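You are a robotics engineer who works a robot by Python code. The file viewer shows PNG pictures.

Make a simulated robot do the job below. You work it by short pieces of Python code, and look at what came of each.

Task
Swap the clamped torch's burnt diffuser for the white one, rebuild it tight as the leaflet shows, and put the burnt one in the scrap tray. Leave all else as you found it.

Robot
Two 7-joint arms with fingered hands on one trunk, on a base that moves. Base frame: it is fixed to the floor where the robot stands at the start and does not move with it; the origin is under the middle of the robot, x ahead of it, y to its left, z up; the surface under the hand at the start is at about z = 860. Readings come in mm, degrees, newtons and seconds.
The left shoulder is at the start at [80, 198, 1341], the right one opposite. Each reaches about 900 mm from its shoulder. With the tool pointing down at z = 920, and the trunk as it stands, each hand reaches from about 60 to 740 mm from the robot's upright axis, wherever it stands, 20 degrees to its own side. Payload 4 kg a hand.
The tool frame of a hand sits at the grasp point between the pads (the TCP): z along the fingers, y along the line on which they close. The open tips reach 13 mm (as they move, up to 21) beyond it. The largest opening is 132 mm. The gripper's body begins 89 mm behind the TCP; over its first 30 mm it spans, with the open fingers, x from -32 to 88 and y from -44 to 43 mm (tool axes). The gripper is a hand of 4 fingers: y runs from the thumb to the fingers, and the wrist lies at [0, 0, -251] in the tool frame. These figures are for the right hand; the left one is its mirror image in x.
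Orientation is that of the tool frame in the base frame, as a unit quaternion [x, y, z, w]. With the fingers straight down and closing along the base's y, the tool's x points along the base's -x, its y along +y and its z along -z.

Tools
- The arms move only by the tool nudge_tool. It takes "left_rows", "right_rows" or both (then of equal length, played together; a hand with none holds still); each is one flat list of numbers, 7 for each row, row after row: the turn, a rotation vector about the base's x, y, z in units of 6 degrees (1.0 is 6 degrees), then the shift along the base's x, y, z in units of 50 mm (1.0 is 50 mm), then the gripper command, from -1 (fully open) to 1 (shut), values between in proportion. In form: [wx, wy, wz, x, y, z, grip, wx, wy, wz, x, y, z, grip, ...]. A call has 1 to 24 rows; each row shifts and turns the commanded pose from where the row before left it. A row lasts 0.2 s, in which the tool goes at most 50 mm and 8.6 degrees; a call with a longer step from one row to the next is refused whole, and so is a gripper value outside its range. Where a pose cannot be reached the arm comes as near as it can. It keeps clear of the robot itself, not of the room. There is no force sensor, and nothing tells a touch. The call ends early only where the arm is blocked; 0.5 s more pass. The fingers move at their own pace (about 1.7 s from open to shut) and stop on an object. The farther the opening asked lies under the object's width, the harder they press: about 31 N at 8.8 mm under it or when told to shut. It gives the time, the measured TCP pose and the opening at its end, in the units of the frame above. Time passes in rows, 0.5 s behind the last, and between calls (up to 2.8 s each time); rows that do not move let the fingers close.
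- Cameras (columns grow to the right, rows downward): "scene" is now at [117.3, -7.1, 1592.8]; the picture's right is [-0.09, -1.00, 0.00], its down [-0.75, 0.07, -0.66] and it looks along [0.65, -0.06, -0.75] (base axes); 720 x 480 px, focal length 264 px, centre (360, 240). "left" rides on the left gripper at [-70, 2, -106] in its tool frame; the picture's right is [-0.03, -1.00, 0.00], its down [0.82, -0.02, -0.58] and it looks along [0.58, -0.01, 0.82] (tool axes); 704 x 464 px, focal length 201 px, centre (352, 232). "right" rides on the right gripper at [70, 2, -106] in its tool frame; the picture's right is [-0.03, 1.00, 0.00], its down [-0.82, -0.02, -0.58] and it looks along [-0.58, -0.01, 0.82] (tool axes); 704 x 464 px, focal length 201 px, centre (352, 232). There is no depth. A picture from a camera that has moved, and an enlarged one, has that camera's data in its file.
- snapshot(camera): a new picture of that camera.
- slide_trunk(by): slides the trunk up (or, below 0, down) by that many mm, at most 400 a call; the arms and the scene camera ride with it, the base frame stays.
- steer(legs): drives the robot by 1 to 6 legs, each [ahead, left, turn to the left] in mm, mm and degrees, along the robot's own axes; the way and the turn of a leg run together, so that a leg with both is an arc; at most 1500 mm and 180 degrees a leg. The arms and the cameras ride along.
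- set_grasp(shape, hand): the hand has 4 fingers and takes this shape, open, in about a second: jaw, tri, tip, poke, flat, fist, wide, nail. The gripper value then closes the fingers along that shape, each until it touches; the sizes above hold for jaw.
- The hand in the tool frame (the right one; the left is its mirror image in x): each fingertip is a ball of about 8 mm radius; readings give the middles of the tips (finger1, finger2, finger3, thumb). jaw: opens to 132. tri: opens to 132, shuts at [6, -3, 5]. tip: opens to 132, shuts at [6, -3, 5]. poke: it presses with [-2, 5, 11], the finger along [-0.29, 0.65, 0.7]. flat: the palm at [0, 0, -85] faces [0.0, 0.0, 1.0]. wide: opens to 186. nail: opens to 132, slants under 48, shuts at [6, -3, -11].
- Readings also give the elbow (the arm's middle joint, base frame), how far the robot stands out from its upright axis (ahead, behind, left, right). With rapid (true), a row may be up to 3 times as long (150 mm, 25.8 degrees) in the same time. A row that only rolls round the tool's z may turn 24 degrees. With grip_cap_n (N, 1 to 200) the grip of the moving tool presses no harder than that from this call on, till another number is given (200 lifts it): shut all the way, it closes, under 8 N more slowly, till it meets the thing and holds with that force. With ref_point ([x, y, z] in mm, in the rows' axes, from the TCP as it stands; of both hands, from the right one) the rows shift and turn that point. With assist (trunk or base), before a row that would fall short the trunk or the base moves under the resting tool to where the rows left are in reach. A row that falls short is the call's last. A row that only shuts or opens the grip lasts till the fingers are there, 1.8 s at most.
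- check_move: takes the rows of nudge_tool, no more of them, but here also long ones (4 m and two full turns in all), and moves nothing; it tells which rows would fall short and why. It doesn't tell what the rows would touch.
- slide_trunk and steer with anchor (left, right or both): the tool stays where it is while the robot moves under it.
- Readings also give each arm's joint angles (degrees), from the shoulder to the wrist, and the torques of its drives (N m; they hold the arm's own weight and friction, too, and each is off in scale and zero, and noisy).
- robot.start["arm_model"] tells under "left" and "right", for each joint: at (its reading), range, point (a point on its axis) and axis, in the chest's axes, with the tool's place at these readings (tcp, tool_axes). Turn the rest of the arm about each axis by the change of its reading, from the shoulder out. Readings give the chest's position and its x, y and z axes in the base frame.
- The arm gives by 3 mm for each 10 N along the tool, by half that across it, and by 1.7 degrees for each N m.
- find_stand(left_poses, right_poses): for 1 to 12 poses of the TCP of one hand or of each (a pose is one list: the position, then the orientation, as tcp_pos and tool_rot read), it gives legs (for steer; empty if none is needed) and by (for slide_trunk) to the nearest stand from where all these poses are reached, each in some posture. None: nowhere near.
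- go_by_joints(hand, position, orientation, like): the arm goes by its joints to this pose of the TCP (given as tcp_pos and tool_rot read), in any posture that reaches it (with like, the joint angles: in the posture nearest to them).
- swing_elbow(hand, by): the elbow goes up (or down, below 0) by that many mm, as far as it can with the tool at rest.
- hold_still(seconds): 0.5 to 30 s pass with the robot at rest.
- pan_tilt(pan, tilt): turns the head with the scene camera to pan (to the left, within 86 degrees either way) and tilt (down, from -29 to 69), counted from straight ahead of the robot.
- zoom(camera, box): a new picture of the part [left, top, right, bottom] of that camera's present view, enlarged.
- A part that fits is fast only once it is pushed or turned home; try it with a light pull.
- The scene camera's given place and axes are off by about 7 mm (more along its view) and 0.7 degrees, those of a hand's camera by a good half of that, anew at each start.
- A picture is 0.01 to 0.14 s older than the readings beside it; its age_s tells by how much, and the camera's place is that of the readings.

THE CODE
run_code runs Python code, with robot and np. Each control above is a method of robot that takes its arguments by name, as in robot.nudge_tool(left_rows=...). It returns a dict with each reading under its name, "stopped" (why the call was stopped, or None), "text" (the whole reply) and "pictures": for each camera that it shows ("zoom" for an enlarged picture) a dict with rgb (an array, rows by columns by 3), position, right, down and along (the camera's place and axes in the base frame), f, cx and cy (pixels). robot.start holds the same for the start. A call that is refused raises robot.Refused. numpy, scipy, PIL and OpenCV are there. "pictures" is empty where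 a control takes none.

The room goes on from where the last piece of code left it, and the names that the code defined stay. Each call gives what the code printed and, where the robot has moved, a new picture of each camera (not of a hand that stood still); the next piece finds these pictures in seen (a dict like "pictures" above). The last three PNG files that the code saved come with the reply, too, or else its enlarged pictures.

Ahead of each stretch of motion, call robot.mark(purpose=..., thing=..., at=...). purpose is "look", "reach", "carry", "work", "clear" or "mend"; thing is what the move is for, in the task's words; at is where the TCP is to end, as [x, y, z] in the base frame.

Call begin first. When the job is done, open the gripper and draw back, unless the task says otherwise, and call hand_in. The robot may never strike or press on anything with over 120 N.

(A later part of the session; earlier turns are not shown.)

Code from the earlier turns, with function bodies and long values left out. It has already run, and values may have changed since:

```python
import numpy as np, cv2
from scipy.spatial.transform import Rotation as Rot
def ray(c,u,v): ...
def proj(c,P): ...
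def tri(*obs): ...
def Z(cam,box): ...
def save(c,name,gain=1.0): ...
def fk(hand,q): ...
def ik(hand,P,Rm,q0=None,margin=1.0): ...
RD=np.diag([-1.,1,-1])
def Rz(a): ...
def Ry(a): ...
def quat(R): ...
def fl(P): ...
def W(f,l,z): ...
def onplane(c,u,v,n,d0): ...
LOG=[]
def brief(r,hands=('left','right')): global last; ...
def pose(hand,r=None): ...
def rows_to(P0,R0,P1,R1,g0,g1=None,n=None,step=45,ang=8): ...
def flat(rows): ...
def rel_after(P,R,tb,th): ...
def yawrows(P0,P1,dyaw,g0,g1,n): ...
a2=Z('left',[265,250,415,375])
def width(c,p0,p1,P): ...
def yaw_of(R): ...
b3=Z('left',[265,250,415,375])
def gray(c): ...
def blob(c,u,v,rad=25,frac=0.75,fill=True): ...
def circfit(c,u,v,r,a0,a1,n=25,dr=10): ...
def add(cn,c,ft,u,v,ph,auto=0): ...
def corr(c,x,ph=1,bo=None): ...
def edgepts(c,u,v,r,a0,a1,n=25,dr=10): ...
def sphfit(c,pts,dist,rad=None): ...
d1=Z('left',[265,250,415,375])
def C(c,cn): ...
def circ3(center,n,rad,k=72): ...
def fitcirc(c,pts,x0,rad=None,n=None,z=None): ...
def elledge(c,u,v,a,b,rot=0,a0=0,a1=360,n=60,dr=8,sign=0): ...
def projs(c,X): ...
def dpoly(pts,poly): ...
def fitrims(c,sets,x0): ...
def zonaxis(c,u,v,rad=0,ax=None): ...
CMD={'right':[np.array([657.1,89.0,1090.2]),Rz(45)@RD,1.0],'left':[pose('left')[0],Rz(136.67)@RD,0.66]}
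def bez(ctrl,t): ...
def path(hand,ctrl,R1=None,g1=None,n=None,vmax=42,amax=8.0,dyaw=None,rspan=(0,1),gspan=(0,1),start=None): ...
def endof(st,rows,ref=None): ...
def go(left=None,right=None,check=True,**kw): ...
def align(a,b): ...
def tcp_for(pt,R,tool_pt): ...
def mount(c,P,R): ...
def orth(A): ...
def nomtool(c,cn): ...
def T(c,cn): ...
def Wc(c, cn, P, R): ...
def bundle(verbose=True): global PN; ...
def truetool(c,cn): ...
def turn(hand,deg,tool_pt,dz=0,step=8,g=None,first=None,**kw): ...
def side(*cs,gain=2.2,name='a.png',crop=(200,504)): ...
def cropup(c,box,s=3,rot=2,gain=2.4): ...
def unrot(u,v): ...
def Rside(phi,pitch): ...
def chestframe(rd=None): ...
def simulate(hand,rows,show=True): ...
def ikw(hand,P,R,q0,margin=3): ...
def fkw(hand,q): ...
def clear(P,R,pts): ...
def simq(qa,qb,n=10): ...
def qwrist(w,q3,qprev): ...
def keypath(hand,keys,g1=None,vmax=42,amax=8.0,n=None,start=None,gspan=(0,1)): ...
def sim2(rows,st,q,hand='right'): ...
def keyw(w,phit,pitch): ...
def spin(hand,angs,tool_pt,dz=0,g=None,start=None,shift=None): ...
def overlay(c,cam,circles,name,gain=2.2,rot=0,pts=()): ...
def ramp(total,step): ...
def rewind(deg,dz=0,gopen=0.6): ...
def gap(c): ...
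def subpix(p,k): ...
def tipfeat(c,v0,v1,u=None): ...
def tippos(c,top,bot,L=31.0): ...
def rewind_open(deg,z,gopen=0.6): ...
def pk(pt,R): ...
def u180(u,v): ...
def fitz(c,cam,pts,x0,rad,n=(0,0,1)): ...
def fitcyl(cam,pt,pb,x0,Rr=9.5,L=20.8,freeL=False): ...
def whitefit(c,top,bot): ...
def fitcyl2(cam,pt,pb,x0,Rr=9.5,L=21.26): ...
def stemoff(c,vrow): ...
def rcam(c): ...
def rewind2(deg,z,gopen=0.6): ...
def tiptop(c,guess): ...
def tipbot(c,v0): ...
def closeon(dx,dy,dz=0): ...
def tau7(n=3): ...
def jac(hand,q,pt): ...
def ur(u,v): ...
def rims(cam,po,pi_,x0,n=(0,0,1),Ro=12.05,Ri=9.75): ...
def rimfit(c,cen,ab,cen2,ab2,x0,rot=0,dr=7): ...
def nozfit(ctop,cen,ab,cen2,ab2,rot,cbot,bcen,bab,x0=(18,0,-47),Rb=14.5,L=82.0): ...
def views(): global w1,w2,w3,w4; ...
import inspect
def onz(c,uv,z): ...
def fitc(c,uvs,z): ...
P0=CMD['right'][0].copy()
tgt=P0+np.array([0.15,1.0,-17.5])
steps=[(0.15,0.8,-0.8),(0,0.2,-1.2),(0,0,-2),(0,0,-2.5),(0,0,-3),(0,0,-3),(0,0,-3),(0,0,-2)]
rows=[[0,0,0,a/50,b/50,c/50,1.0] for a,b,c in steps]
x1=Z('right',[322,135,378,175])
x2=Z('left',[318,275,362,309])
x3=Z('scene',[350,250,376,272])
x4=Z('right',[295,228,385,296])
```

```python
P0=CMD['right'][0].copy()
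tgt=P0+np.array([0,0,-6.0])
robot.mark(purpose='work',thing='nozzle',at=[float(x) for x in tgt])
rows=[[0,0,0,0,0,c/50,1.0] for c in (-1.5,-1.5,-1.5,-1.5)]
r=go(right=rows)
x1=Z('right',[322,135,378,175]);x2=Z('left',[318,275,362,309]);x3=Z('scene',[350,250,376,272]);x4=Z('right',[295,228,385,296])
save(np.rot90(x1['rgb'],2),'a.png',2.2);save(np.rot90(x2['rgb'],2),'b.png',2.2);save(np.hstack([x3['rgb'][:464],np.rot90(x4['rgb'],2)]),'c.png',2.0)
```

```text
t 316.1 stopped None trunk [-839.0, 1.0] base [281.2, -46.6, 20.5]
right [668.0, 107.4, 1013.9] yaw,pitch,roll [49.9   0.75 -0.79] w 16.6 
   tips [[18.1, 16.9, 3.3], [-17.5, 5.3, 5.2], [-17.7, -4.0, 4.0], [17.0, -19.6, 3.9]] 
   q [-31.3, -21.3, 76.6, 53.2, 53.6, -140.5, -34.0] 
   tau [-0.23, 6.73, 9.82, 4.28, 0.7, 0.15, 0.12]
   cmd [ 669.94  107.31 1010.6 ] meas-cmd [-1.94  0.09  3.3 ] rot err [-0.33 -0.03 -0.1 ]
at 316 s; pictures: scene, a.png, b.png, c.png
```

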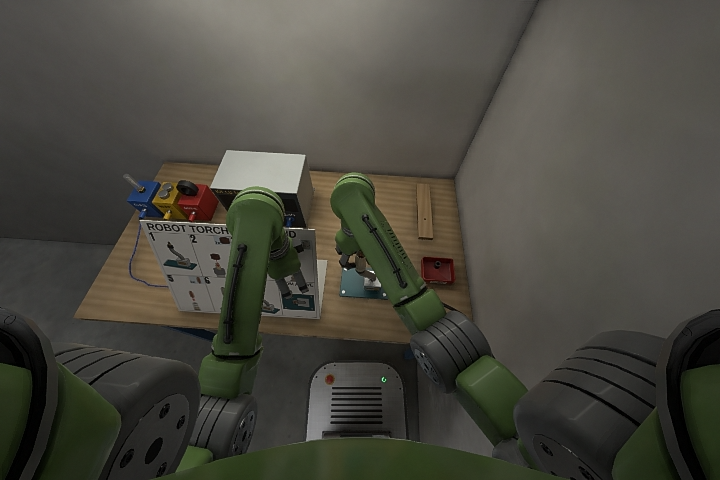

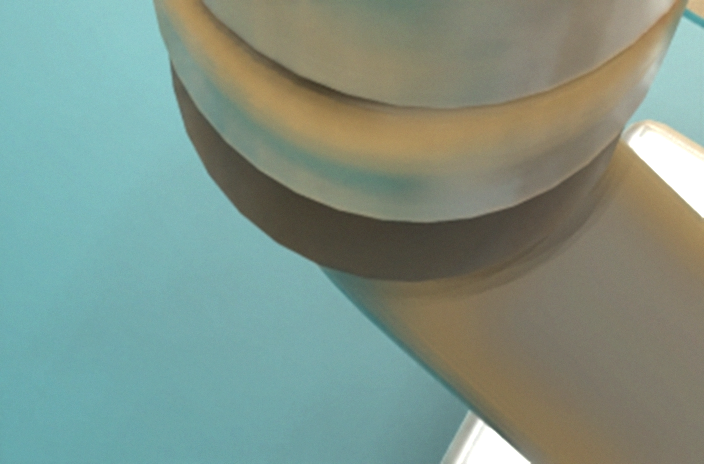

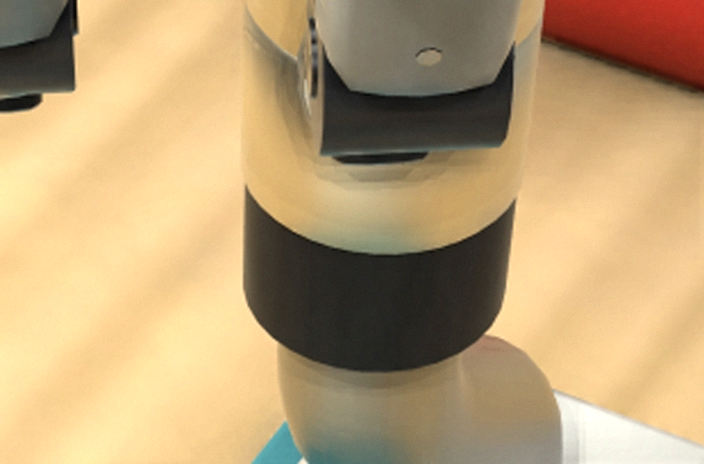

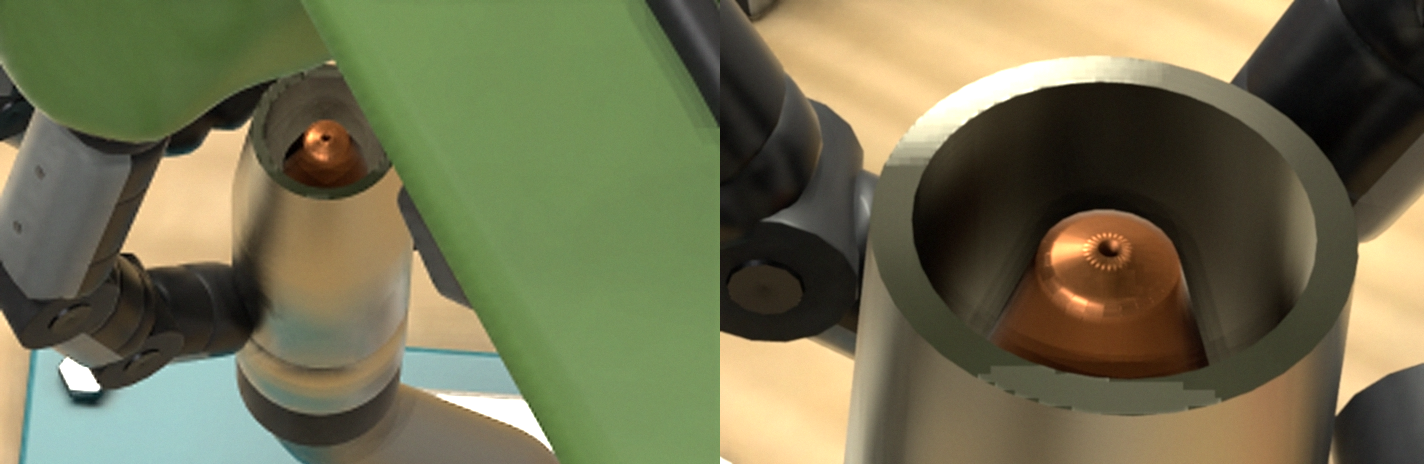

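```python
P0=CMD['right'][0].copy()
tgt=P0+np.array([0,0,7.0])
robot.mark(purpose='work',thing='nozzle',at=[float(x) for x in tgt])
rows=[[0,0,0,0,0,c/50,1.0] for c in (2.5,2.5,1.2,0.8)]
r=go(right=rows)
x1=Z('right',[322,135,378,175]);x2=Z('left',[318,275,362,309]);x3=Z('scene',[350,250,376,272]);x4=Z('right',[295,228,385,296])
save(np.rot90(x1['rgb'],2),'a.png',2.2);save(np.rot90(x2['rgb'],2),'b.png',2.2);save(np.hstack([x3['rgb'][:464],np.rot90(x4['rgb'],2)]),'c.png',2.0)
```

```text
t 317.4 stopped None trunk [-839.0, 1.0] base [281.2, -46.5, 20.5]
right [669.0, 107.1, 1016.4] yaw,pitch,roll [50.05  0.65 -0.58] w 16.4 
   tips [[17.8, 17.8, 3.6], [-17.5, 5.3, 5.2], [-17.7, -4.0, 4.0], [16.6, -20.3, 4.6]] 
   q [-31.3, -21.8, 77.1, 53.4, 53.8, -140.7, -33.9] 
   tau [-0.36, 8.88, 13.5, 7.15, 0.59, -0.12, 0.13]
   cmd [ 669.94  107.31 1017.6 ] meas-cmd [-0.94 -0.21 -1.2 ] rot err [-0.12  0.06  0.05]
at 317 s; pictures: scene, a.png, b.png, c.png
```

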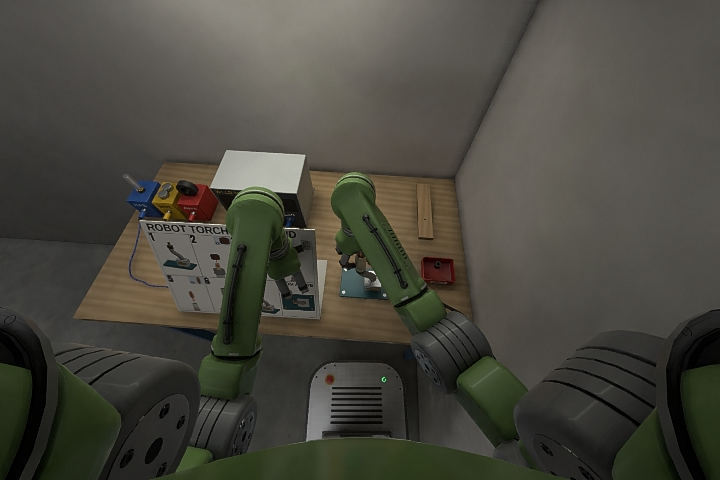

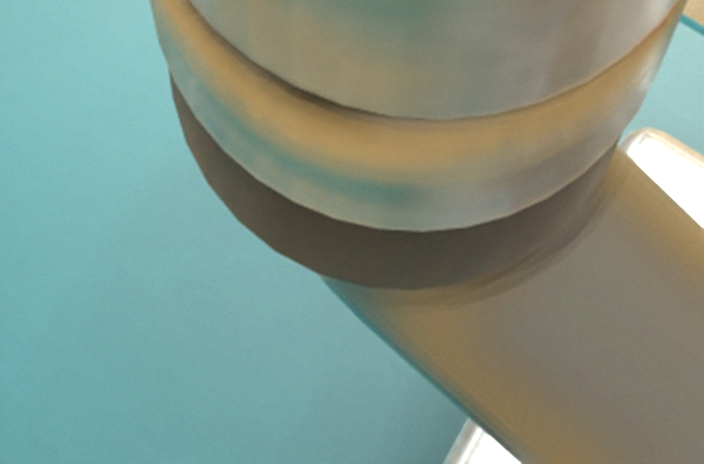

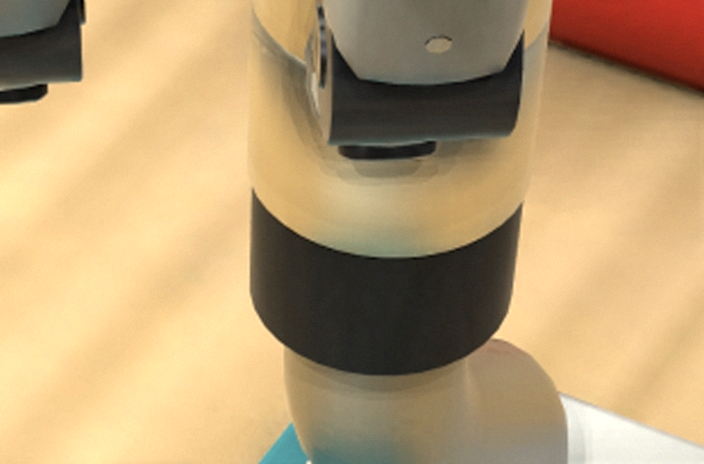

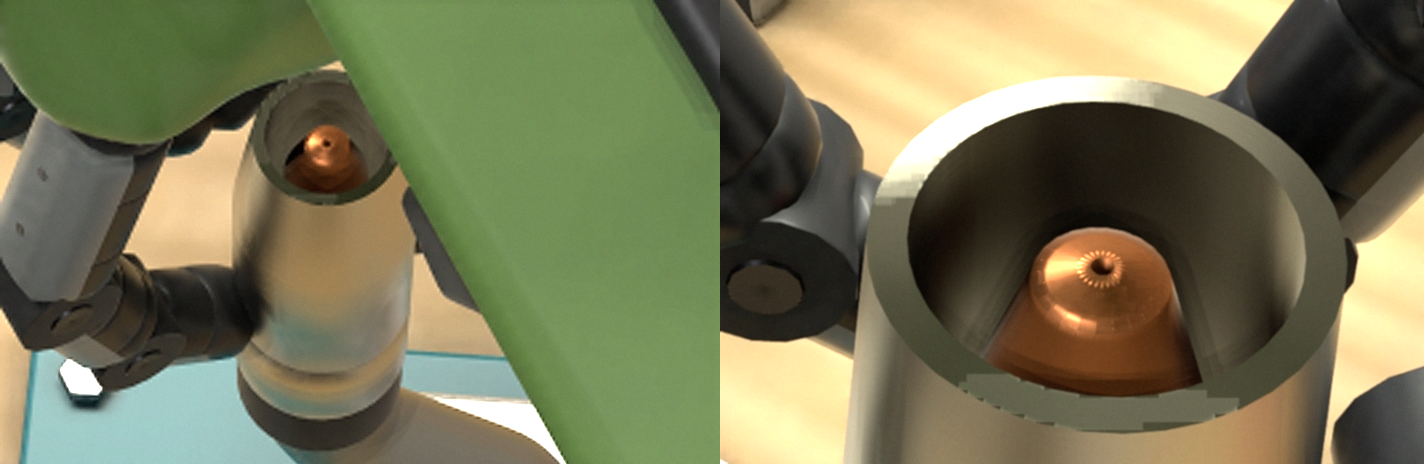

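```python
P0=CMD['right'][0].copy()
tgt=P0+np.array([0,0,2.0])
robot.mark(purpose='work',thing='nozzle',at=[float(x) for x in tgt])
rows=[[0,0,0,0,0,c/50,1.0] for c in (1.0,1.0)]
r=go(right=rows)
x1=Z('right',[322,135,378,175]);x2=Z('left',[318,275,362,309]);x3=Z('scene',[350,250,376,272]);x4=Z('right',[295,228,385,296])
save(np.rot90(x1['rgb'],2),'a.png',2.2);save(np.rot90(x2['rgb'],2),'b.png',2.2);save(np.hstack([x3['rgb'][:464],np.rot90(x4['rgb'],2)]),'c.png',2.0)
```

```text
t 318.3 stopped None trunk [-839.0, 1.0] base [281.1, -46.6, 20.5]
right [670.2, 107.0, 1016.8] yaw,pitch,roll [50.05  0.65 -0.58] w 15.9 
   tips [[17.8, 17.8, 3.6], [-17.5, 5.3, 5.2], [-17.7, -4.0, 4.0], [16.6, -20.3, 4.6]] 
   q [-31.3, -21.8, 77.3, 53.3, 53.9, -140.8, -33.8] 
   tau [-0.43, 11.94, 16.5, 8.97, 0.46, 0.15, 0.09]
   cmd [ 669.94  107.31 1019.6 ] meas-cmd [ 0.26 -0.31 -2.8 ] rot err [-0.12  0.06  0.05]
at 318 s; pictures: scene, a.png, b.png, c.png
```

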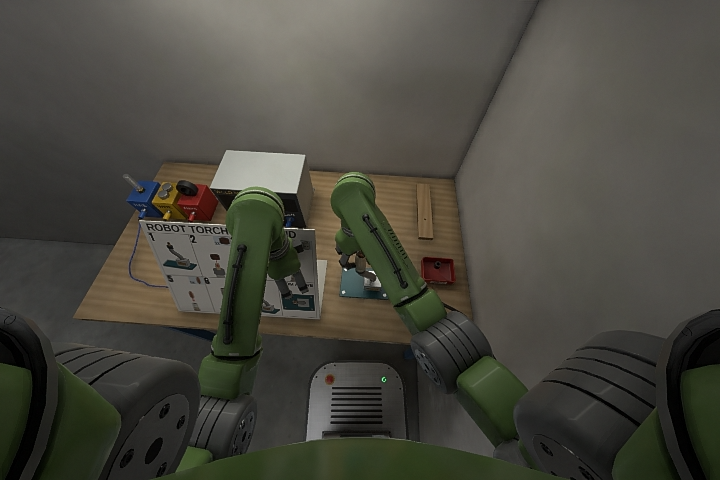

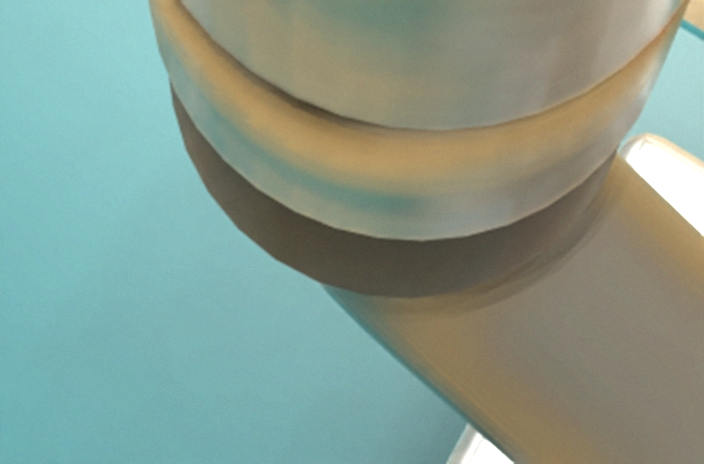

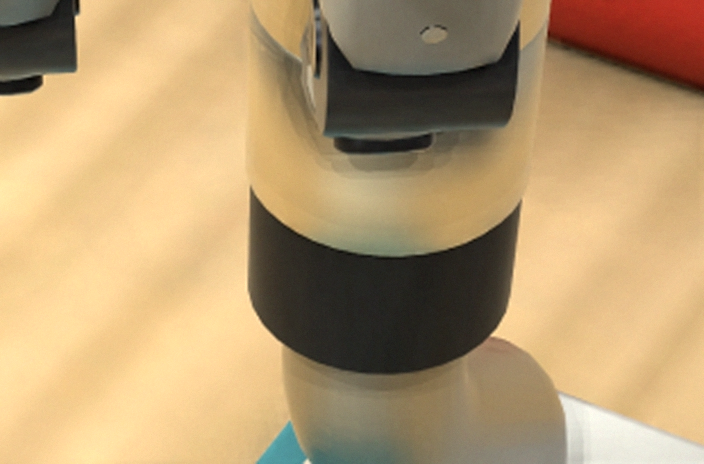

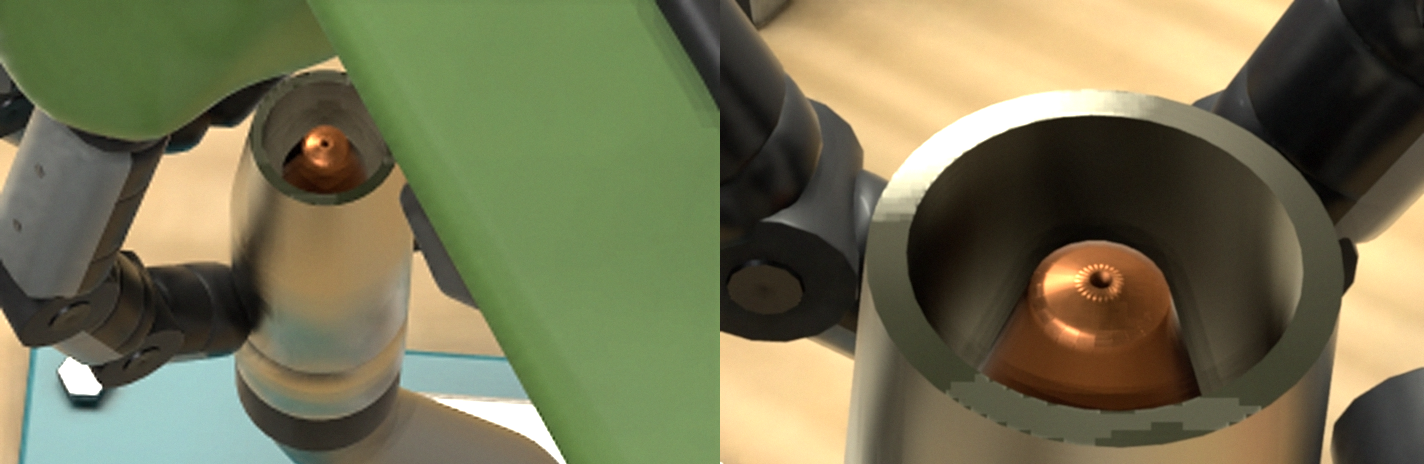

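```python
st=CMD['right'];P0=st[0].copy();Rr=st[1]
print(fl(P0),fl(CMD['left'][0]))
rel=[[0,0,0,0,0,-3.0/50,1.0],[0,0,0,0,0,0,0.1]]
st1=endof(st,rel)
Pend=W(585,-262,1085)
back=path('right',[st1[0]+np.array([0,0,55.])+Rr[:,0]*8,st1[0]+np.array([0,0,72.])+Rr[:,0]*50,Pend],g1=-1.0,gspan=(0.55,1),start=st1,vmax=36)
q=np.array(last['right_joint angles'])
sim2(back,st1,q,'right')
s=st1
for rw in back:
    s=endof(s,[rw]);print(np.round(s[1].T@(np.array([657,89.5,1064])-s[0]),1),round(s[2],2))
PL=W(480,130,1075)
lback=path('left',[PL],g1=-1.0,gspan=(0.5,1),n=len(back))
ql=np.array(last['left_joint angles'])
sim2(lback,CMD['left'],ql,'left')
print(robot.check_move(right_rows=flat(rel+back),left_rows=flat([[0]*6+[0.1]]*2+lback))['text'])
```

```text
[ 673.7   -80.33 1019.6 ] [ 585.   70. 1058.]
0 tcp [ 672.  -82. 1028.] wrist [ 672.  -78. 1279.] q [ -31.  -21.   79.   52.   55. -142.  -33.] 0.0 wall 23 torch 34 nozzle 154 zmin 1014
1 tcp [ 663.  -90. 1052.] wrist [ 664.  -86. 1304.] q [ -31.  -26.   86.   51.   59. -147.  -29.] 0.0 wall 16 torch 39 nozzle 159 zmin 1038
2 tcp [ 647. -111. 1071.] wrist [ 648. -107. 1322.] q [ -30.  -34.   94.   54.   62. -151.  -27.] 0.0 wall 5 torch 28 nozzle 154 zmin 1057
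3 tcp [ 632. -138. 1080.] wrist [ 633. -135. 1331.] q [ -27.  -42.   95.   62.   68. -158.  -23.] 0.0 wall 0 torch 19 nozzle 144 zmin 1066
4 tcp [ 619. -167. 1084.] wrist [ 619. -164. 1335.] q [ -24.  -48.   95.   71.   74. -164.  -22.] 0.0 wall 0 torch 28 nozzle 135 zmin 1070
5 tcp [ 607. -197. 1085.] wrist [ 606. -195. 1335.] q [ -20.  -55.   95.   78.   74. -164.  -26.] 1.8 wall 2 torch 47 nozzle 132 zmin 1071
6 tcp [ 596. -228. 1086.] wrist [ 596. -225. 1336.] q [ -15.  -61.   95.   84.   74. -164.  -31.] 0.8 wall 10 torch 76 nozzle 133 zmin 1071
7 tcp [ 588. -253. 1085.] wrist [ 588. -249. 1337.] q [ -10.  -65.   94.   88.   74. -164.  -36.] 0.0 wall 20 torch 101 nozzle 133 zmin 1071
8 tcp [ 585. -262. 1085.] wrist [ 586. -259. 1336.] q [  -8.  -66.   94.   90.   74. -164.  -38.] 0.1 wall 25 torch 111 nozzle 133 zmin 1071
[ 20.1  -1.9 -36.1] 0.1
[  8.    0.1 -11.6] 0.1
[-16.9   8.9   6.7] 0.1
[-44.9  23.1  15. ] 0.1
[-72.4  39.9  18.6] 0.04
[-99.3  58.1  19.8] -0.3
[-125.4   77.4   19.7] -0.63
[-145.9   93.3   19. ] -0.9
[-153.5   99.4   18.7] -1.0
0 tcp [ 580.   73. 1059.] wrist [ 580.   73. 1310.] q [  -7.  -57.   86.   86.   69. -158.  -80.] 0.0 wall 419 torch 95 nozzle 297 zmin 1045
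1 tcp [ 568.   80. 1061.] wrist [ 568.   80. 1312.] q [  -5.  -60.   86.   90.   70. -159.  -81.] 0.0 wall 426 torch 107 nozzle 306 zmin 1047
2 tcp [ 553.   88. 1063.] wrist [ 553.   88. 1314.] q [  -3.  -63.   86.   94.   70. -159.  -82.] 0.0 wall 435 torch 123 nozzle 317 zmin 1050
3 tcp [ 539.   96. 1065.] wrist [ 539.   96. 1317.] q [  -1.  -66.   85.   98.   71. -160.  -84.] 0.0 wall 442 torch 135 nozzle 328 zmin 1052
4 tcp [ 525.  105. 1068.] wrist [ 524.  104. 1317.] q [   1.  -66.   81.  104.   74. -164.  -83.] 2.2 wall 436 torch 149 nozzle 340 zmin 1054
5 tcp [ 510.  113. 1070.] wrist [ 509.  112. 1315.] q [   4.  -66.   76.  109.   74. -164.  -86.] 8.5 wall 428 torch 163 nozzle 352 zmin 1057
6 tcp [ 496.  121. 1072.] wrist [ 492.  120. 1313.] q [   8.  -66.   71.  115.   74. -164.  -89.] 13.6 wall 420 torch 177 nozzle 363 zmin 1059
7 tcp [ 484.  128. 1074.] wrist [ 478.  126. 1313.] q [  10.  -66.   67.  119.   74. -164.  -92.] 16.9 wall 412 torch 189 nozzle 372 zmin 1061
8 tcp [ 480.  130. 1075.] wrist [ 473.  128. 1313.] q [  12.  -66.   66.  120.   74. -164.  -93.] 18.0 wall 409 torch 194 nozzle 375 zmin 1062
left hand would fall short: row 8, 9, 10 (row 8: joint 2, 6 at its end (1 is at the shoulder); short by 16.0 mm and 0.0 degrees; no clear posture reaches the last pose from here; it does with the base -71.0 mm ahead and 71.0 to the left; it does with the tool turned by [11.0, -11.0, 0.0] degrees about the base axes; with assist the robot looks for a place from which the rows are in reach)
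left fingertips at the last pose, as now bent (base frame): [[388.0, 242.0, 1071.0], [412.0, 216.0, 1071.0], [465.0, 269.0, 1072.0], [440.0, 295.0, 1071.0]]
right fingertips at the last pose, as now bent (base frame): [[609.0, -94.0, 1081.0], [642.0, -75.0, 1080.0], [649.0, -80.0, 1080.0], [638.0, -118.0, 1081.0]]
at 318 s; pictures: scene
```

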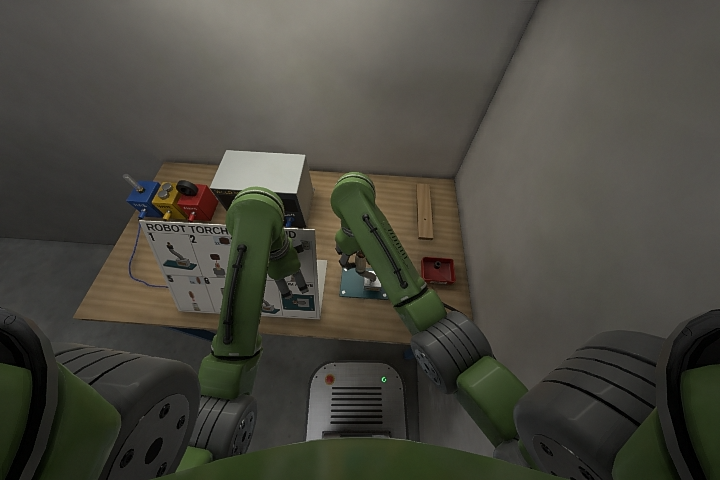

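```python
Pend=W(555,-205,1025)
ex=Rr[:,0].copy();ex[2]=0
back=path('right',[st1[0]+ex*70+np.array([0,0,4.]),st1[0]+ex*110+np.array([0,0,6.]),Pend],g1=-1.0,gspan=(0.5,1),start=st1,vmax=36)
sim2(back,st1,q,'right')
s=st1
for rw in back:
    s=endof(s,[rw]);print(np.round(s[1].T@(np.array([657,89.5,1064])-s[0]),1),round(s[2],2))
PL=W(485,110,1015)
lback=path('left',[PL],g1=-1.0,gspan=(0.5,1),n=len(back))
sim2(lback,CMD['left'],ql,'left')
print(robot.check_move(right_rows=flat(rel+back),left_rows=flat([[0]*6+[0.1]]*2+lback))['text'])
```

```text
0 tcp [ 664.  -87. 1017.] wrist [ 665.  -84. 1269.] q [ -31.  -24.   78.   55.   54. -141.  -34.] 0.0 wall 19 torch 38 nozzle 142 zmin 1003
1 tcp [ 641. -103. 1019.] wrist [ 642. -100. 1270.] q [ -31.  -32.   81.   60.   55. -142.  -33.] 0.0 wall 7 torch 35 nozzle 123 zmin 1005
2 tcp [ 615. -123. 1021.] wrist [ 615. -120. 1272.] q [ -31.  -41.   84.   67.   56. -143.  -32.] 0.0 wall -5 torch 33 nozzle 103 zmin 1007
3 tcp [ 591. -146. 1022.] wrist [ 592. -143. 1274.] q [ -30.  -50.   85.   75.   56. -144.  -33.] 0.0 wall -13 torch 6 nozzle 88 zmin 1008
4 tcp [ 572. -173. 1024.] wrist [ 572. -169. 1275.] q [ -28.  -57.   84.   83.   57. -144.  -35.] 0.0 wall -16 torch 32 nozzle 80 zmin 1010
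5 tcp [ 559. -196. 1025.] wrist [ 560. -193. 1276.] q [ -25.  -62.   83.   90.   57. -144.  -38.] 0.0 wall -13 torch 57 nozzle 79 zmin 1011
6 tcp [ 555. -205. 1025.] wrist [ 556. -202. 1276.] q [ -23.  -64.   82.   92.   57. -144.  -39.] 0.0 wall -11 torch 67 nozzle 76 zmin 1011
[ 10.8  -2.  -46.6] 0.1
[-17.3  -1.7 -45.3] 0.1
[-50.3   0.4 -43.9] 0.1
[-82.8   6.3 -42.6] -0.13
[-113.9   17.4  -41.6] -0.54
[-137.4   29.6  -40.9] -0.88
[-145.9   34.8  -40.6] -1.0
0 tcp [ 578.   73. 1055.] wrist [ 578.   73. 1306.] q [  -7.  -56.   85.   87.   69. -158.  -80.] 0.0 wall 419 torch 95 nozzle 296 zmin 1042
1 tcp [ 562.   79. 1048.] wrist [ 562.   79. 1300.] q [  -5.  -58.   82.   93.   68. -157.  -83.] 0.0 wall 426 torch 110 nozzle 302 zmin 1035
2 tcp [ 543.   87. 1040.] wrist [ 543.   87. 1291.] q [  -4.  -60.   77.   99.   66. -155.  -86.] 0.0 wall 433 torch 125 nozzle 309 zmin 1027
3 tcp [ 525.   94. 1032.] wrist [ 525.   94. 1283.] q [  -1.  -62.   72.  105.   65. -154.  -89.] 0.0 wall 441 torch 140 nozzle 313 zmin 1019
4 tcp [ 506.  102. 1024.] wrist [ 506.  102. 1275.] q [   1.  -62.   66.  111.   63. -152.  -94.] 0.0 wall 437 torch 156 nozzle 318 zmin 1010
5 tcp [ 491.  108. 1017.] wrist [ 491.  108. 1269.] q [   4.  -63.   61.  115.   62. -150.  -98.] 0.0 wall 431 torch 169 nozzle 323 zmin 1004
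6 tcp [ 485.  110. 1015.] wrist [ 485.  110. 1266.] q [   5.  -63.   59.  116.   61. -149.  -99.] 0.0 wall 428 torch 174 nozzle 325 zmin 1002
every row is in reach
left fingertips at the last pose, as now bent (base frame): [[398.0, 224.0, 1011.0], [423.0, 197.0, 1011.0], [476.0, 251.0, 1012.0], [451.0, 277.0, 1011.0]]
right fingertips at the last pose, as now bent (base frame): [[564.0, -47.0, 1021.0], [597.0, -28.0, 1020.0], [604.0, -34.0, 1020.0], [593.0, -72.0, 1021.0]]
at 318 s; pictures: scene
```

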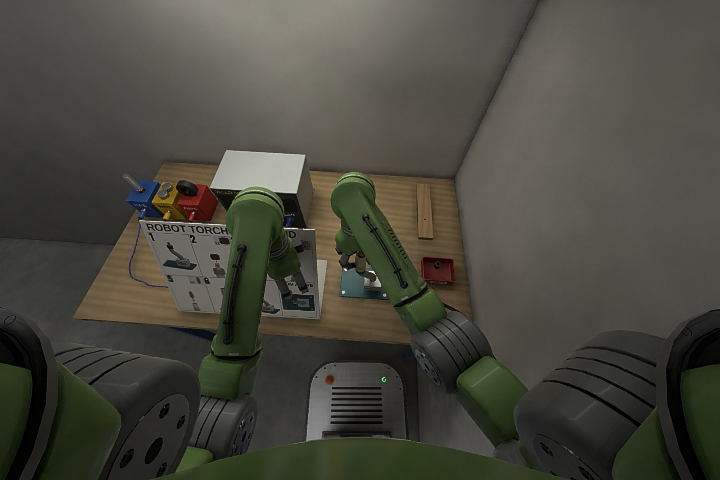

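```python
print([k for k in last.keys()])
for L in LOG[-60:]:
    k=[k for k in L if 'elbow' in k and 'right' in k]
    so=[kk for kk in L if 'stand' in kk]
    if k and 'right_tcp_pos' in L:
        R=Rot.from_quat(L['right_tool_rot']).as_matrix();e=Rot.from_matrix(R@RD.T).as_euler('ZYX',degrees=True)
        print(L['time_s'],'tcp',np.round(fl(np.array(L['right_tcp_pos']))),'yaw',round(e[0]),'elbow',np.round(fl(np.array(L[k[0]]))),L[so[0]] if so else '',np.round(L['right_joint angles']))
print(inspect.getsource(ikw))
```

```text
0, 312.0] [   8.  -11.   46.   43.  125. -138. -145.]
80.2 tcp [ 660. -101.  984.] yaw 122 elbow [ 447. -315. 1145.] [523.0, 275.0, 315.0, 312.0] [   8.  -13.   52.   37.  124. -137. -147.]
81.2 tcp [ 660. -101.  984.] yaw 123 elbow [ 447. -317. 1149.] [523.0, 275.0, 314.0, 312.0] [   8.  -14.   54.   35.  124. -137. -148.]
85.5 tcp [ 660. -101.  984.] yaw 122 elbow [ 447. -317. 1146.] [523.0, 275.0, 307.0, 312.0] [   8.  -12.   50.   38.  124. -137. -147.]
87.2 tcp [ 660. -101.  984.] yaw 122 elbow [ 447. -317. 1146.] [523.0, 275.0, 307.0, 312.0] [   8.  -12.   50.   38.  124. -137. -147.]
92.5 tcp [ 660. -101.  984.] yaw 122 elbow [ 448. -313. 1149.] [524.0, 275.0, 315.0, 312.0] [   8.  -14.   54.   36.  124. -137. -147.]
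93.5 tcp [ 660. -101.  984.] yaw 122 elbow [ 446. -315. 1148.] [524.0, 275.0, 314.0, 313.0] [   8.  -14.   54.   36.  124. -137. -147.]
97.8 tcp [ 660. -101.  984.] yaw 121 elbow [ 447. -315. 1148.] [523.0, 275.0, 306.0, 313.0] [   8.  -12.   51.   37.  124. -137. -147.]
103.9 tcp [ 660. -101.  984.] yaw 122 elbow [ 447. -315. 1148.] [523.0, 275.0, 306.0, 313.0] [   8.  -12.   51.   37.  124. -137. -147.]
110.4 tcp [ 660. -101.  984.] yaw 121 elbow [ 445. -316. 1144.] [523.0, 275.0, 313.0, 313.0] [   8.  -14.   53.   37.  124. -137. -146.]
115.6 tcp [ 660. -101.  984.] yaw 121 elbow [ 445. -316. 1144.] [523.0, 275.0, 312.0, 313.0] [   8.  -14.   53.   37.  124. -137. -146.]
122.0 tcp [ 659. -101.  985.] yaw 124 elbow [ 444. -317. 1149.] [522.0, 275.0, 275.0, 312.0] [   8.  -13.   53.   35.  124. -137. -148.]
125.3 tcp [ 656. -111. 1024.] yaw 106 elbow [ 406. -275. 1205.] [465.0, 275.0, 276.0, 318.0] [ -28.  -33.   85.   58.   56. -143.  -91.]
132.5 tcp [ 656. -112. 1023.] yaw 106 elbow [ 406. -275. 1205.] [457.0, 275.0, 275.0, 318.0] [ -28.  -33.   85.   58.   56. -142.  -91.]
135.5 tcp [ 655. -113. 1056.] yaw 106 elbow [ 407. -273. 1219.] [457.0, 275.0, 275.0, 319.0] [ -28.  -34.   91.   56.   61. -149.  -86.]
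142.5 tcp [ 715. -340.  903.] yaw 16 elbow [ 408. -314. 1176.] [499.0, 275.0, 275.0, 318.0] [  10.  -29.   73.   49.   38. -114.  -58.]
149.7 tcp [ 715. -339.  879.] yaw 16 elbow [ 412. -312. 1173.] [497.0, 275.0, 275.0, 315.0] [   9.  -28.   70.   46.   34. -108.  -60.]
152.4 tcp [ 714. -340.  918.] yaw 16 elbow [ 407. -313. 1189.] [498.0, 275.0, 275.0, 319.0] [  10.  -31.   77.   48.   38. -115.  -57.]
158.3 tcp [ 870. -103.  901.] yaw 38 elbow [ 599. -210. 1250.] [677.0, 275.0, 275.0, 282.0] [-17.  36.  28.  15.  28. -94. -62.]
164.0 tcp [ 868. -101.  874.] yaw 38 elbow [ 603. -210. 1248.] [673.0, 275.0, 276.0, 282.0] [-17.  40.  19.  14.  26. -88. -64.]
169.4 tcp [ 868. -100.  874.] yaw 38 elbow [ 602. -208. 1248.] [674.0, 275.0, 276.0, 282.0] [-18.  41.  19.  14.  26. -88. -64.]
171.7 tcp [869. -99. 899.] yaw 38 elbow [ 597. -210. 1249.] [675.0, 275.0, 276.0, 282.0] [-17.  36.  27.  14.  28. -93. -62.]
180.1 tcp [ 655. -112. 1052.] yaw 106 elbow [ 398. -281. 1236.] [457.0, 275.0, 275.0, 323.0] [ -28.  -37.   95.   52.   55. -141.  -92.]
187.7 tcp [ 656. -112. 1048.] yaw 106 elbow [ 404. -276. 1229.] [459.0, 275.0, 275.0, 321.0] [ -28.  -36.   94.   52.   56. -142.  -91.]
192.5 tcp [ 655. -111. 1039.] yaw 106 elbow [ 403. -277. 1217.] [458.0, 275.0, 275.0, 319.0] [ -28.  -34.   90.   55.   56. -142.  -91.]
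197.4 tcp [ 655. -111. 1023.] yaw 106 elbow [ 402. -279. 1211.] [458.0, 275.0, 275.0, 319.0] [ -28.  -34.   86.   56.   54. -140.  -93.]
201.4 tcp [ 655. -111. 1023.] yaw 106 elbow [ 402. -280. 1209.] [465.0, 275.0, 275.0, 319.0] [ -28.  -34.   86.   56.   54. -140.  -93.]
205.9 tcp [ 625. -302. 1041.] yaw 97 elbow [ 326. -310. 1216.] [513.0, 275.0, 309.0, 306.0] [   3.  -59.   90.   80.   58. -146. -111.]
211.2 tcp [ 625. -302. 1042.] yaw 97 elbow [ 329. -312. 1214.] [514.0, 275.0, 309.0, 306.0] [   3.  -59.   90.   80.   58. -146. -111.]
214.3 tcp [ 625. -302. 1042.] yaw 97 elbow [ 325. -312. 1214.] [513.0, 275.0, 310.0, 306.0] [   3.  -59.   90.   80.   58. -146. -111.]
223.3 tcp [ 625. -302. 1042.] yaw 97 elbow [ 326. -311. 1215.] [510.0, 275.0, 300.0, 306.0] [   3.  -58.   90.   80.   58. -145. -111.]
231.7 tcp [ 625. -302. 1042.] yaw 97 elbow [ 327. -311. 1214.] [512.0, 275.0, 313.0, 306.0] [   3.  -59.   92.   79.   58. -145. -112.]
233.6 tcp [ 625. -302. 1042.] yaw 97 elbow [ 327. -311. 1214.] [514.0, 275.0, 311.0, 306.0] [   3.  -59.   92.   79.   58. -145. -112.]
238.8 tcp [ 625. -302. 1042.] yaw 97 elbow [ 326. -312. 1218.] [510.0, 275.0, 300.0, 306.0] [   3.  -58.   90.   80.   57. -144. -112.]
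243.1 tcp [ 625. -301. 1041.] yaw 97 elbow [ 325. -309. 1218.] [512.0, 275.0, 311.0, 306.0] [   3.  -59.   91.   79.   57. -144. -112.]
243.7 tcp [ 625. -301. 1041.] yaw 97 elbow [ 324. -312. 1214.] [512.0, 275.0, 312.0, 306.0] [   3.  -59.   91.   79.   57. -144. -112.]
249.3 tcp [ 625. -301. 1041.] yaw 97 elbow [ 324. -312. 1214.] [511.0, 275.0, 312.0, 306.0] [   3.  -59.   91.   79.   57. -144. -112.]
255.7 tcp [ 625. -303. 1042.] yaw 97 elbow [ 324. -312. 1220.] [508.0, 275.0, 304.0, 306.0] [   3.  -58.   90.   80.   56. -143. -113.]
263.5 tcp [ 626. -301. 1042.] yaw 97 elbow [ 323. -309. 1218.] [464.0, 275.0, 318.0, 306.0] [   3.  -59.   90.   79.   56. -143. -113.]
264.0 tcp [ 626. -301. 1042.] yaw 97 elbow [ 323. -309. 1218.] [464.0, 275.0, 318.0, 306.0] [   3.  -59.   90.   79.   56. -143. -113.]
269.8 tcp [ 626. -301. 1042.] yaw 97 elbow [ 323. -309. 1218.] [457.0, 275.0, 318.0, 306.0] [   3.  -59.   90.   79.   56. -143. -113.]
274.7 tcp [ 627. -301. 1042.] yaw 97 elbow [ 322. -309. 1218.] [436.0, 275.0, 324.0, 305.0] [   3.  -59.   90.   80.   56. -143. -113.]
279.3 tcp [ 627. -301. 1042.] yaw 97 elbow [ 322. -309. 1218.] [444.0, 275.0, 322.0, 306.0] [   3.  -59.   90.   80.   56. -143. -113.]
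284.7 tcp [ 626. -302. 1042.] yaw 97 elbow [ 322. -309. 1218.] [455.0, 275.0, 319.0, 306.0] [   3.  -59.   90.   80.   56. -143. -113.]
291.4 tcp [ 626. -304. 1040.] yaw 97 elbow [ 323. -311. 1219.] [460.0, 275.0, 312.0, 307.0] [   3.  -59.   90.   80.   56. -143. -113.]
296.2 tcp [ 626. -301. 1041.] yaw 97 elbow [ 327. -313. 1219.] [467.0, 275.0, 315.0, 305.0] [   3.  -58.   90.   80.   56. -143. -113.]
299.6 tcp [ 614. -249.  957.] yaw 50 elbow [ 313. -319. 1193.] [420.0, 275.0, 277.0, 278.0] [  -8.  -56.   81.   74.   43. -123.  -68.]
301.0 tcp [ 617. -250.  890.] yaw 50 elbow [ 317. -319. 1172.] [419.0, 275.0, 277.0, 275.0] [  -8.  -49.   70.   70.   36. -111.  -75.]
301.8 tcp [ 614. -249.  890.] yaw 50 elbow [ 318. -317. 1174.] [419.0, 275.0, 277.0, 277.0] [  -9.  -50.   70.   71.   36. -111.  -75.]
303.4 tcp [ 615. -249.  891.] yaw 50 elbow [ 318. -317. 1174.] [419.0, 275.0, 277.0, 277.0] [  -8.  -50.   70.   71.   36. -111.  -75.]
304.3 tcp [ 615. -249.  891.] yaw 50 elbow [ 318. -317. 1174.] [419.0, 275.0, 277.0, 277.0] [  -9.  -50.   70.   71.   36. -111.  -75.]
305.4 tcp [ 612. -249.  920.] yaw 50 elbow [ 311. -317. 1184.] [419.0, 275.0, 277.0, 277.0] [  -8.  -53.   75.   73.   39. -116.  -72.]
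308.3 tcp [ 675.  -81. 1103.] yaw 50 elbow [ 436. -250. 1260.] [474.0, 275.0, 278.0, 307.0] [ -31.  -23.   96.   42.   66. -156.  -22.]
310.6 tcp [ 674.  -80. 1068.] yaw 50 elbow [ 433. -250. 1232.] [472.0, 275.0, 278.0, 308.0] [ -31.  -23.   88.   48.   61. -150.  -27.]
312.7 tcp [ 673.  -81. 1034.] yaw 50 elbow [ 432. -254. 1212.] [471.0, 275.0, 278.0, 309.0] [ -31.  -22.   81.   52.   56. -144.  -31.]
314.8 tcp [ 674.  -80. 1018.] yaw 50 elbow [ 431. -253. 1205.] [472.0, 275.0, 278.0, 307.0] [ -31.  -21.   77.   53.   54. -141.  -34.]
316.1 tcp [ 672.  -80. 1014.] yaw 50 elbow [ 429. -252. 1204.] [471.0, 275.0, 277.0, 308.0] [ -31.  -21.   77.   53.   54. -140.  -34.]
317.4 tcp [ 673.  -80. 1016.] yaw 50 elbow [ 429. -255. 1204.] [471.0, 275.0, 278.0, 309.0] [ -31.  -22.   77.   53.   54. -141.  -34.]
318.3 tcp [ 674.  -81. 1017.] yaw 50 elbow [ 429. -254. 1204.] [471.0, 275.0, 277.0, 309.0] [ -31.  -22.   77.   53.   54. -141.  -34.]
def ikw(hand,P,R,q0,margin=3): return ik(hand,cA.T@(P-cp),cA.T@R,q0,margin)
at 318 s; pictures: none, as the robot has not moved
```

```python
Pend=W(660,-275,1075)
back=path('right',[W(674,-80,1100),W(674,-90,1105),W(668,-150,1100),Pend],g1=-1.0,gspan=(0.6,1),start=st1,vmax=38)
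sim2(back,st1,q,'right')
s=st1
for rw in back:
    s=endof(s,[rw]);print(np.round(s[1].T@(np.array([657,89.5,1064])-s[0]),1),round(s[2],2))
lback=path('left',[PL],g1=-1.0,gspan=(0.5,1),n=len(back))
print(robot.check_move(right_rows=flat(rel+back),left_rows=flat([[0]*6+[0.1]]*2+lback))['text'])
```

```text
0 tcp [ 674.  -80. 1029.] wrist [ 674.  -77. 1280.] q [ -31.  -21.   79.   51.   55. -143.  -33.] 0.0 wall 24 torch 34 nozzle 157 zmin 1015
1 tcp [ 674.  -82. 1059.] wrist [ 674.  -79. 1310.] q [ -31.  -22.   86.   48.   59. -148.  -29.] 0.0 wall 22 torch 34 nozzle 172 zmin 1045
2 tcp [ 673.  -98. 1089.] wrist [ 673.  -95. 1341.] q [ -29.  -25.   95.   45.   64. -153.  -26.] 0.0 wall 19 torch 27 nozzle 183 zmin 1075
3 tcp [ 670. -132. 1096.] wrist [ 671. -129. 1348.] q [ -25.  -30.   95.   52.   71. -161.  -23.] 0.0 wall 17 torch 19 nozzle 170 zmin 1082
4 tcp [ 667. -167. 1094.] wrist [ 668. -164. 1345.] q [ -20.  -36.   95.   58.   74. -164.  -25.] 0.0 wall 18 torch 7 nozzle 155 zmin 1080
5 tcp [ 665. -202. 1088.] wrist [ 665. -199. 1340.] q [ -15.  -40.   95.   63.   74. -164.  -31.] 0.0 wall 23 torch 42 nozzle 144 zmin 1074
6 tcp [ 663. -237. 1082.] wrist [ 663. -234. 1334.] q [  -9.  -43.   93.   68.   74. -164.  -36.] 0.0 wall 31 torch 77 nozzle 132 zmin 1068
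7 tcp [ 661. -265. 1077.] wrist [ 661. -261. 1328.] q [  -4.  -44.   91.   71.   73. -164.  -41.] 0.0 wall 40 torch 104 nozzle 124 zmin 1063
8 tcp [ 660. -275. 1075.] wrist [ 661. -272. 1326.] q [  -3.  -44.   90.   72.   73. -164.  -43.] 0.0 wall 44 torch 115 nozzle 121 zmin 1061
[ 22.3  -1.8 -34.8] 0.1
[20.9  0.1 -4.8] 0.1
[11.1 12.8 25.5] 0.1
[-10.2  39.6  31.9] 0.1
[-32.1  67.2  28.7] 0.1
[-53.8  94.6  23.1] -0.21
[-75.2 122.   16.5] -0.59
[-92.3 143.9  10.8] -0.89
[-98.6 152.1   8.7] -1.0
every row is in reach
left fingertips at the last pose, as now bent (base frame): [[398.0, 223.0, 1011.0], [423.0, 197.0, 1011.0], [476.0, 251.0, 1012.0], [451.0, 277.0, 1011.0]]
right fingertips at the last pose, as now bent (base frame): [[684.0, -86.0, 1071.0], [717.0, -67.0, 1070.0], [724.0, -72.0, 1070.0], [713.0, -110.0, 1071.0]]
at 318 s; pictures: scene
```

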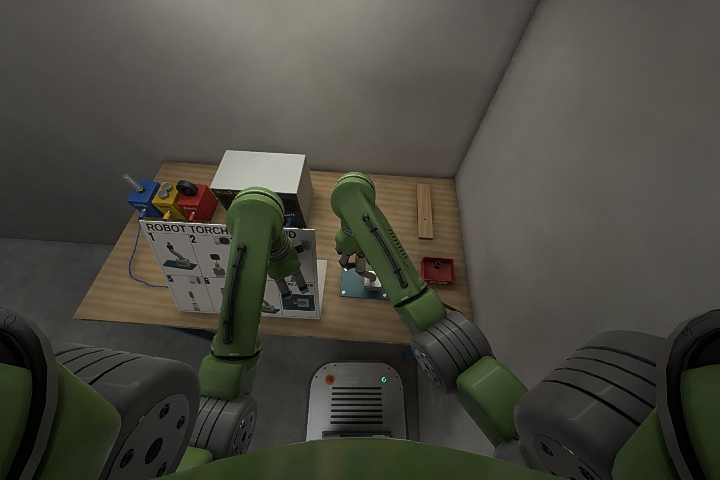

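```python
Pend=W(660,-275,1080)
back=path('right',[W(674,-80,1100),W(674,-80,1110),W(674,-85,1108),W(668,-150,1102),Pend],g1=-1.0,gspan=(0.62,1),start=st1,vmax=34)
s=st1;ok=True
for rw in back:
    s=endof(s,[rw]);print(np.round(s[1].T@(np.array([657,89.5,1064])-s[0]),1),round(s[2],2))
lback=path('left',[PL],g1=-1.0,gspan=(0.5,1),n=len(back))
robot.mark(purpose='clear',thing='nozzle',at=[float(x) for x in Pend])
r=go(right=rel+back,left=[[0]*6+[0.1]]*2+lback)
print(r['text'][:1500] if r else None)
```

```text
[ 22.3  -1.9 -35.6] 0.1
[22.2 -1.6 -7.6] 0.1
[20.4  0.8 25.1] 0.1
[ 4.  21.5 39.2] 0.1
[-16.4  47.2  36.1] 0.1
[-36.7  72.8  31.3] 0.08
[-56.8  98.4  25.9] -0.27
[-76.8 124.   20.2] -0.62
[-92.7 144.4  15.5] -0.9
[-98.7 152.1  13.7] -1.0
t 322.8 stopped None trunk [-839.0, 1.0] base [281.1, -46.6, 20.5]
left [437.7, 235.3, 1017.1] yaw,pitch,roll [135.08  -0.26  -0.02] w 131.6 
   tips [[-18.5, 74.2, 4.6], [18.5, 74.1, 5.0], [18.4, -74.1, 5.5], [-17.7, -73.8, 5.1]] 
   q [3.2, -64.0, 60.1, 116.8, 60.2, -148.3, -98.4] 
   tau [0.74, -1.04, 6.44, 7.37, -0.17, -0.2, -0.06]
right [708.2, -84.9, 1079.7] yaw,pitch,roll [50.05  0.65 -0.58] w 131.8 
   tips [[18.0, 74.2, 4.9], [-18.4, 73.7, 4.4], [-17.7, -74.0, 5.2], [17.9, -74.0, 5.2]] 
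   q [-2.3, -46.3, 92.0, 72.3, 74.4, -165.0, -42.3] 
   tau [0.93, 5.18, 11.69, 5.87, 0.03, -0.18, 0.05]
   cmd [ 436.31  238.66 1015.  ] meas-cmd [ 1.39 -3.36  2.1 ] rot err [0.19 0.17 0.08]
   cmd [ 710.09  -83.67 1080.  ] meas-cmd [-1.89 -1.23 -0.3 ] rot err [-0.12  0.06  0.05]
time_s: 322.8
left_tcp_pos: [437.7, 235.3, 1017.1]
left_tool_rot: [0.924, -0.382, -0.002, -0.001]
left_gripper_width: 131.6
left_shape: tri
left_fingertips: [[-18.5, 74.2, 4.6], [18.5, 74.1, 5.0], [18.4, -74.1, 5.5], [-17.7, -73.8, 5.1]]
left_joint angles: [3.2, -64.0, 60.1, 116.8, 60.2, -148.3, -98.4]
left_joint torques: [0.74, -1.04, 6.44, 7.37, -0.17, -0.2, -0.06]
left_elbow: [167.8, 117.6, 1181.9]
right_tcp_pos: [708.2, -84.9, 1079.7]
right_tool_rot: [-0.423, 0.906, -0.007, -0.003]
right_gripper_width: 131.8
right_shape: jaw
right_fingertips: [[18.0, 74.2, 4.9], [-18.4, 73.7, 4.4], [-17.7, -74.0, 5.2], [17.9, -74.0, 5.2]]
right_joint angles: [-2.3, -46.3, 92.0, 72.3, 74.4, -165.0, -42.3]
right_joint torques: [0.93, 5.18, 11.69, 5.87, 0.03, -0.18, 0.05]
right_elbow: [443.7, -196.1, 1222.0]
left joints allow a turn about the tool's z of: [80.0, -270.0]
right joints allow a turn about the tool's z of: [220.0, -120.0]
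trunk travel left (down, up): [-839.0, 1.0]
robot x, y, heading: [281.1, -46.6, 20.5]
stands out: [454.0, 275.0, 297.0, 275.0]
chest position: [277.7, -45.4, 1426.1]
chest axes: [[0.9361, 0.3517, -0.0004], [-0.3517, 0.9361, 0.0], [0.0004, 0.0001, 1.0]]
head pan, tilt: [0.0, 60.0]
at 323 s; pictures: scene, right, left
```

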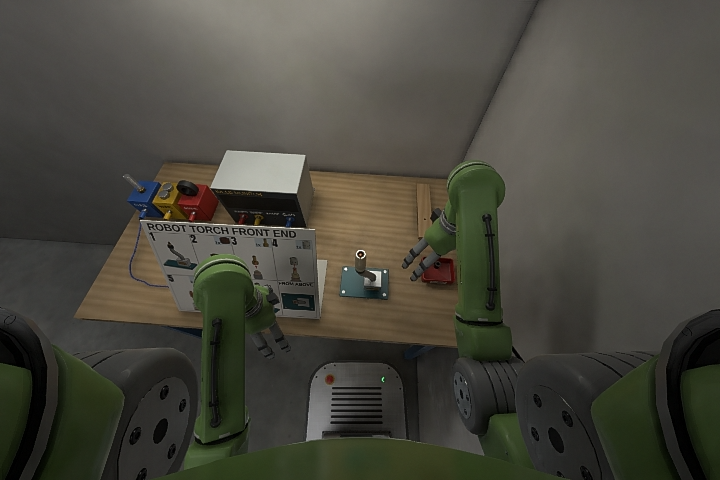

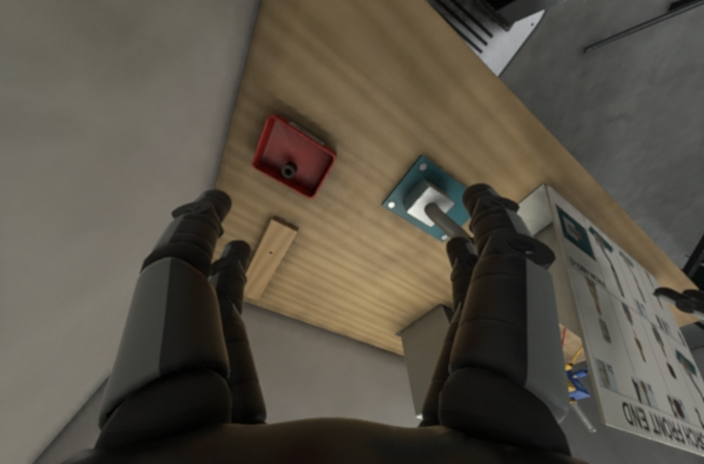

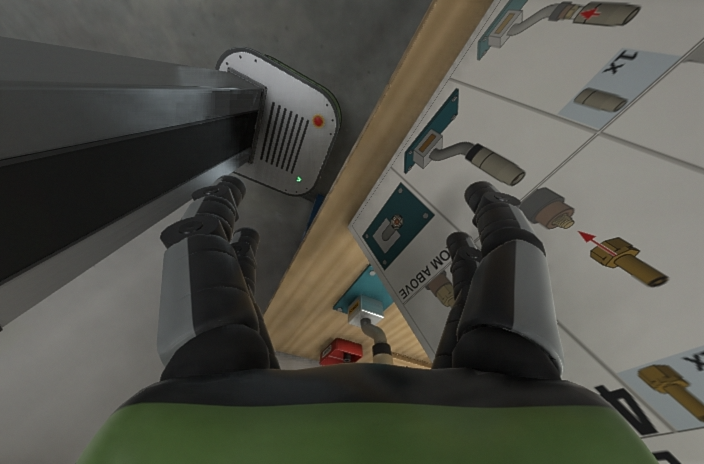

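```python
y1=Z('scene',[325,240,405,305]);y2=Z('left',[335,300,415,370]);y3=Z('right',[240,105,350,205]);y4=Z('scene',[60,130,480,360])
save(y1['rgb'],'a.png',1.8)
save(np.hstack([np.rot90(y2['rgb'],2),np.rot90(y3['rgb'],2)]),'b.png',1.8)
st0=robot.start['pictures']['scene']['rgb']
save(np.hstack([y4['rgb'],st0]),'c.png',1.5)
```

```text
at 323 s; pictures: a.png, b.png, c.png
```

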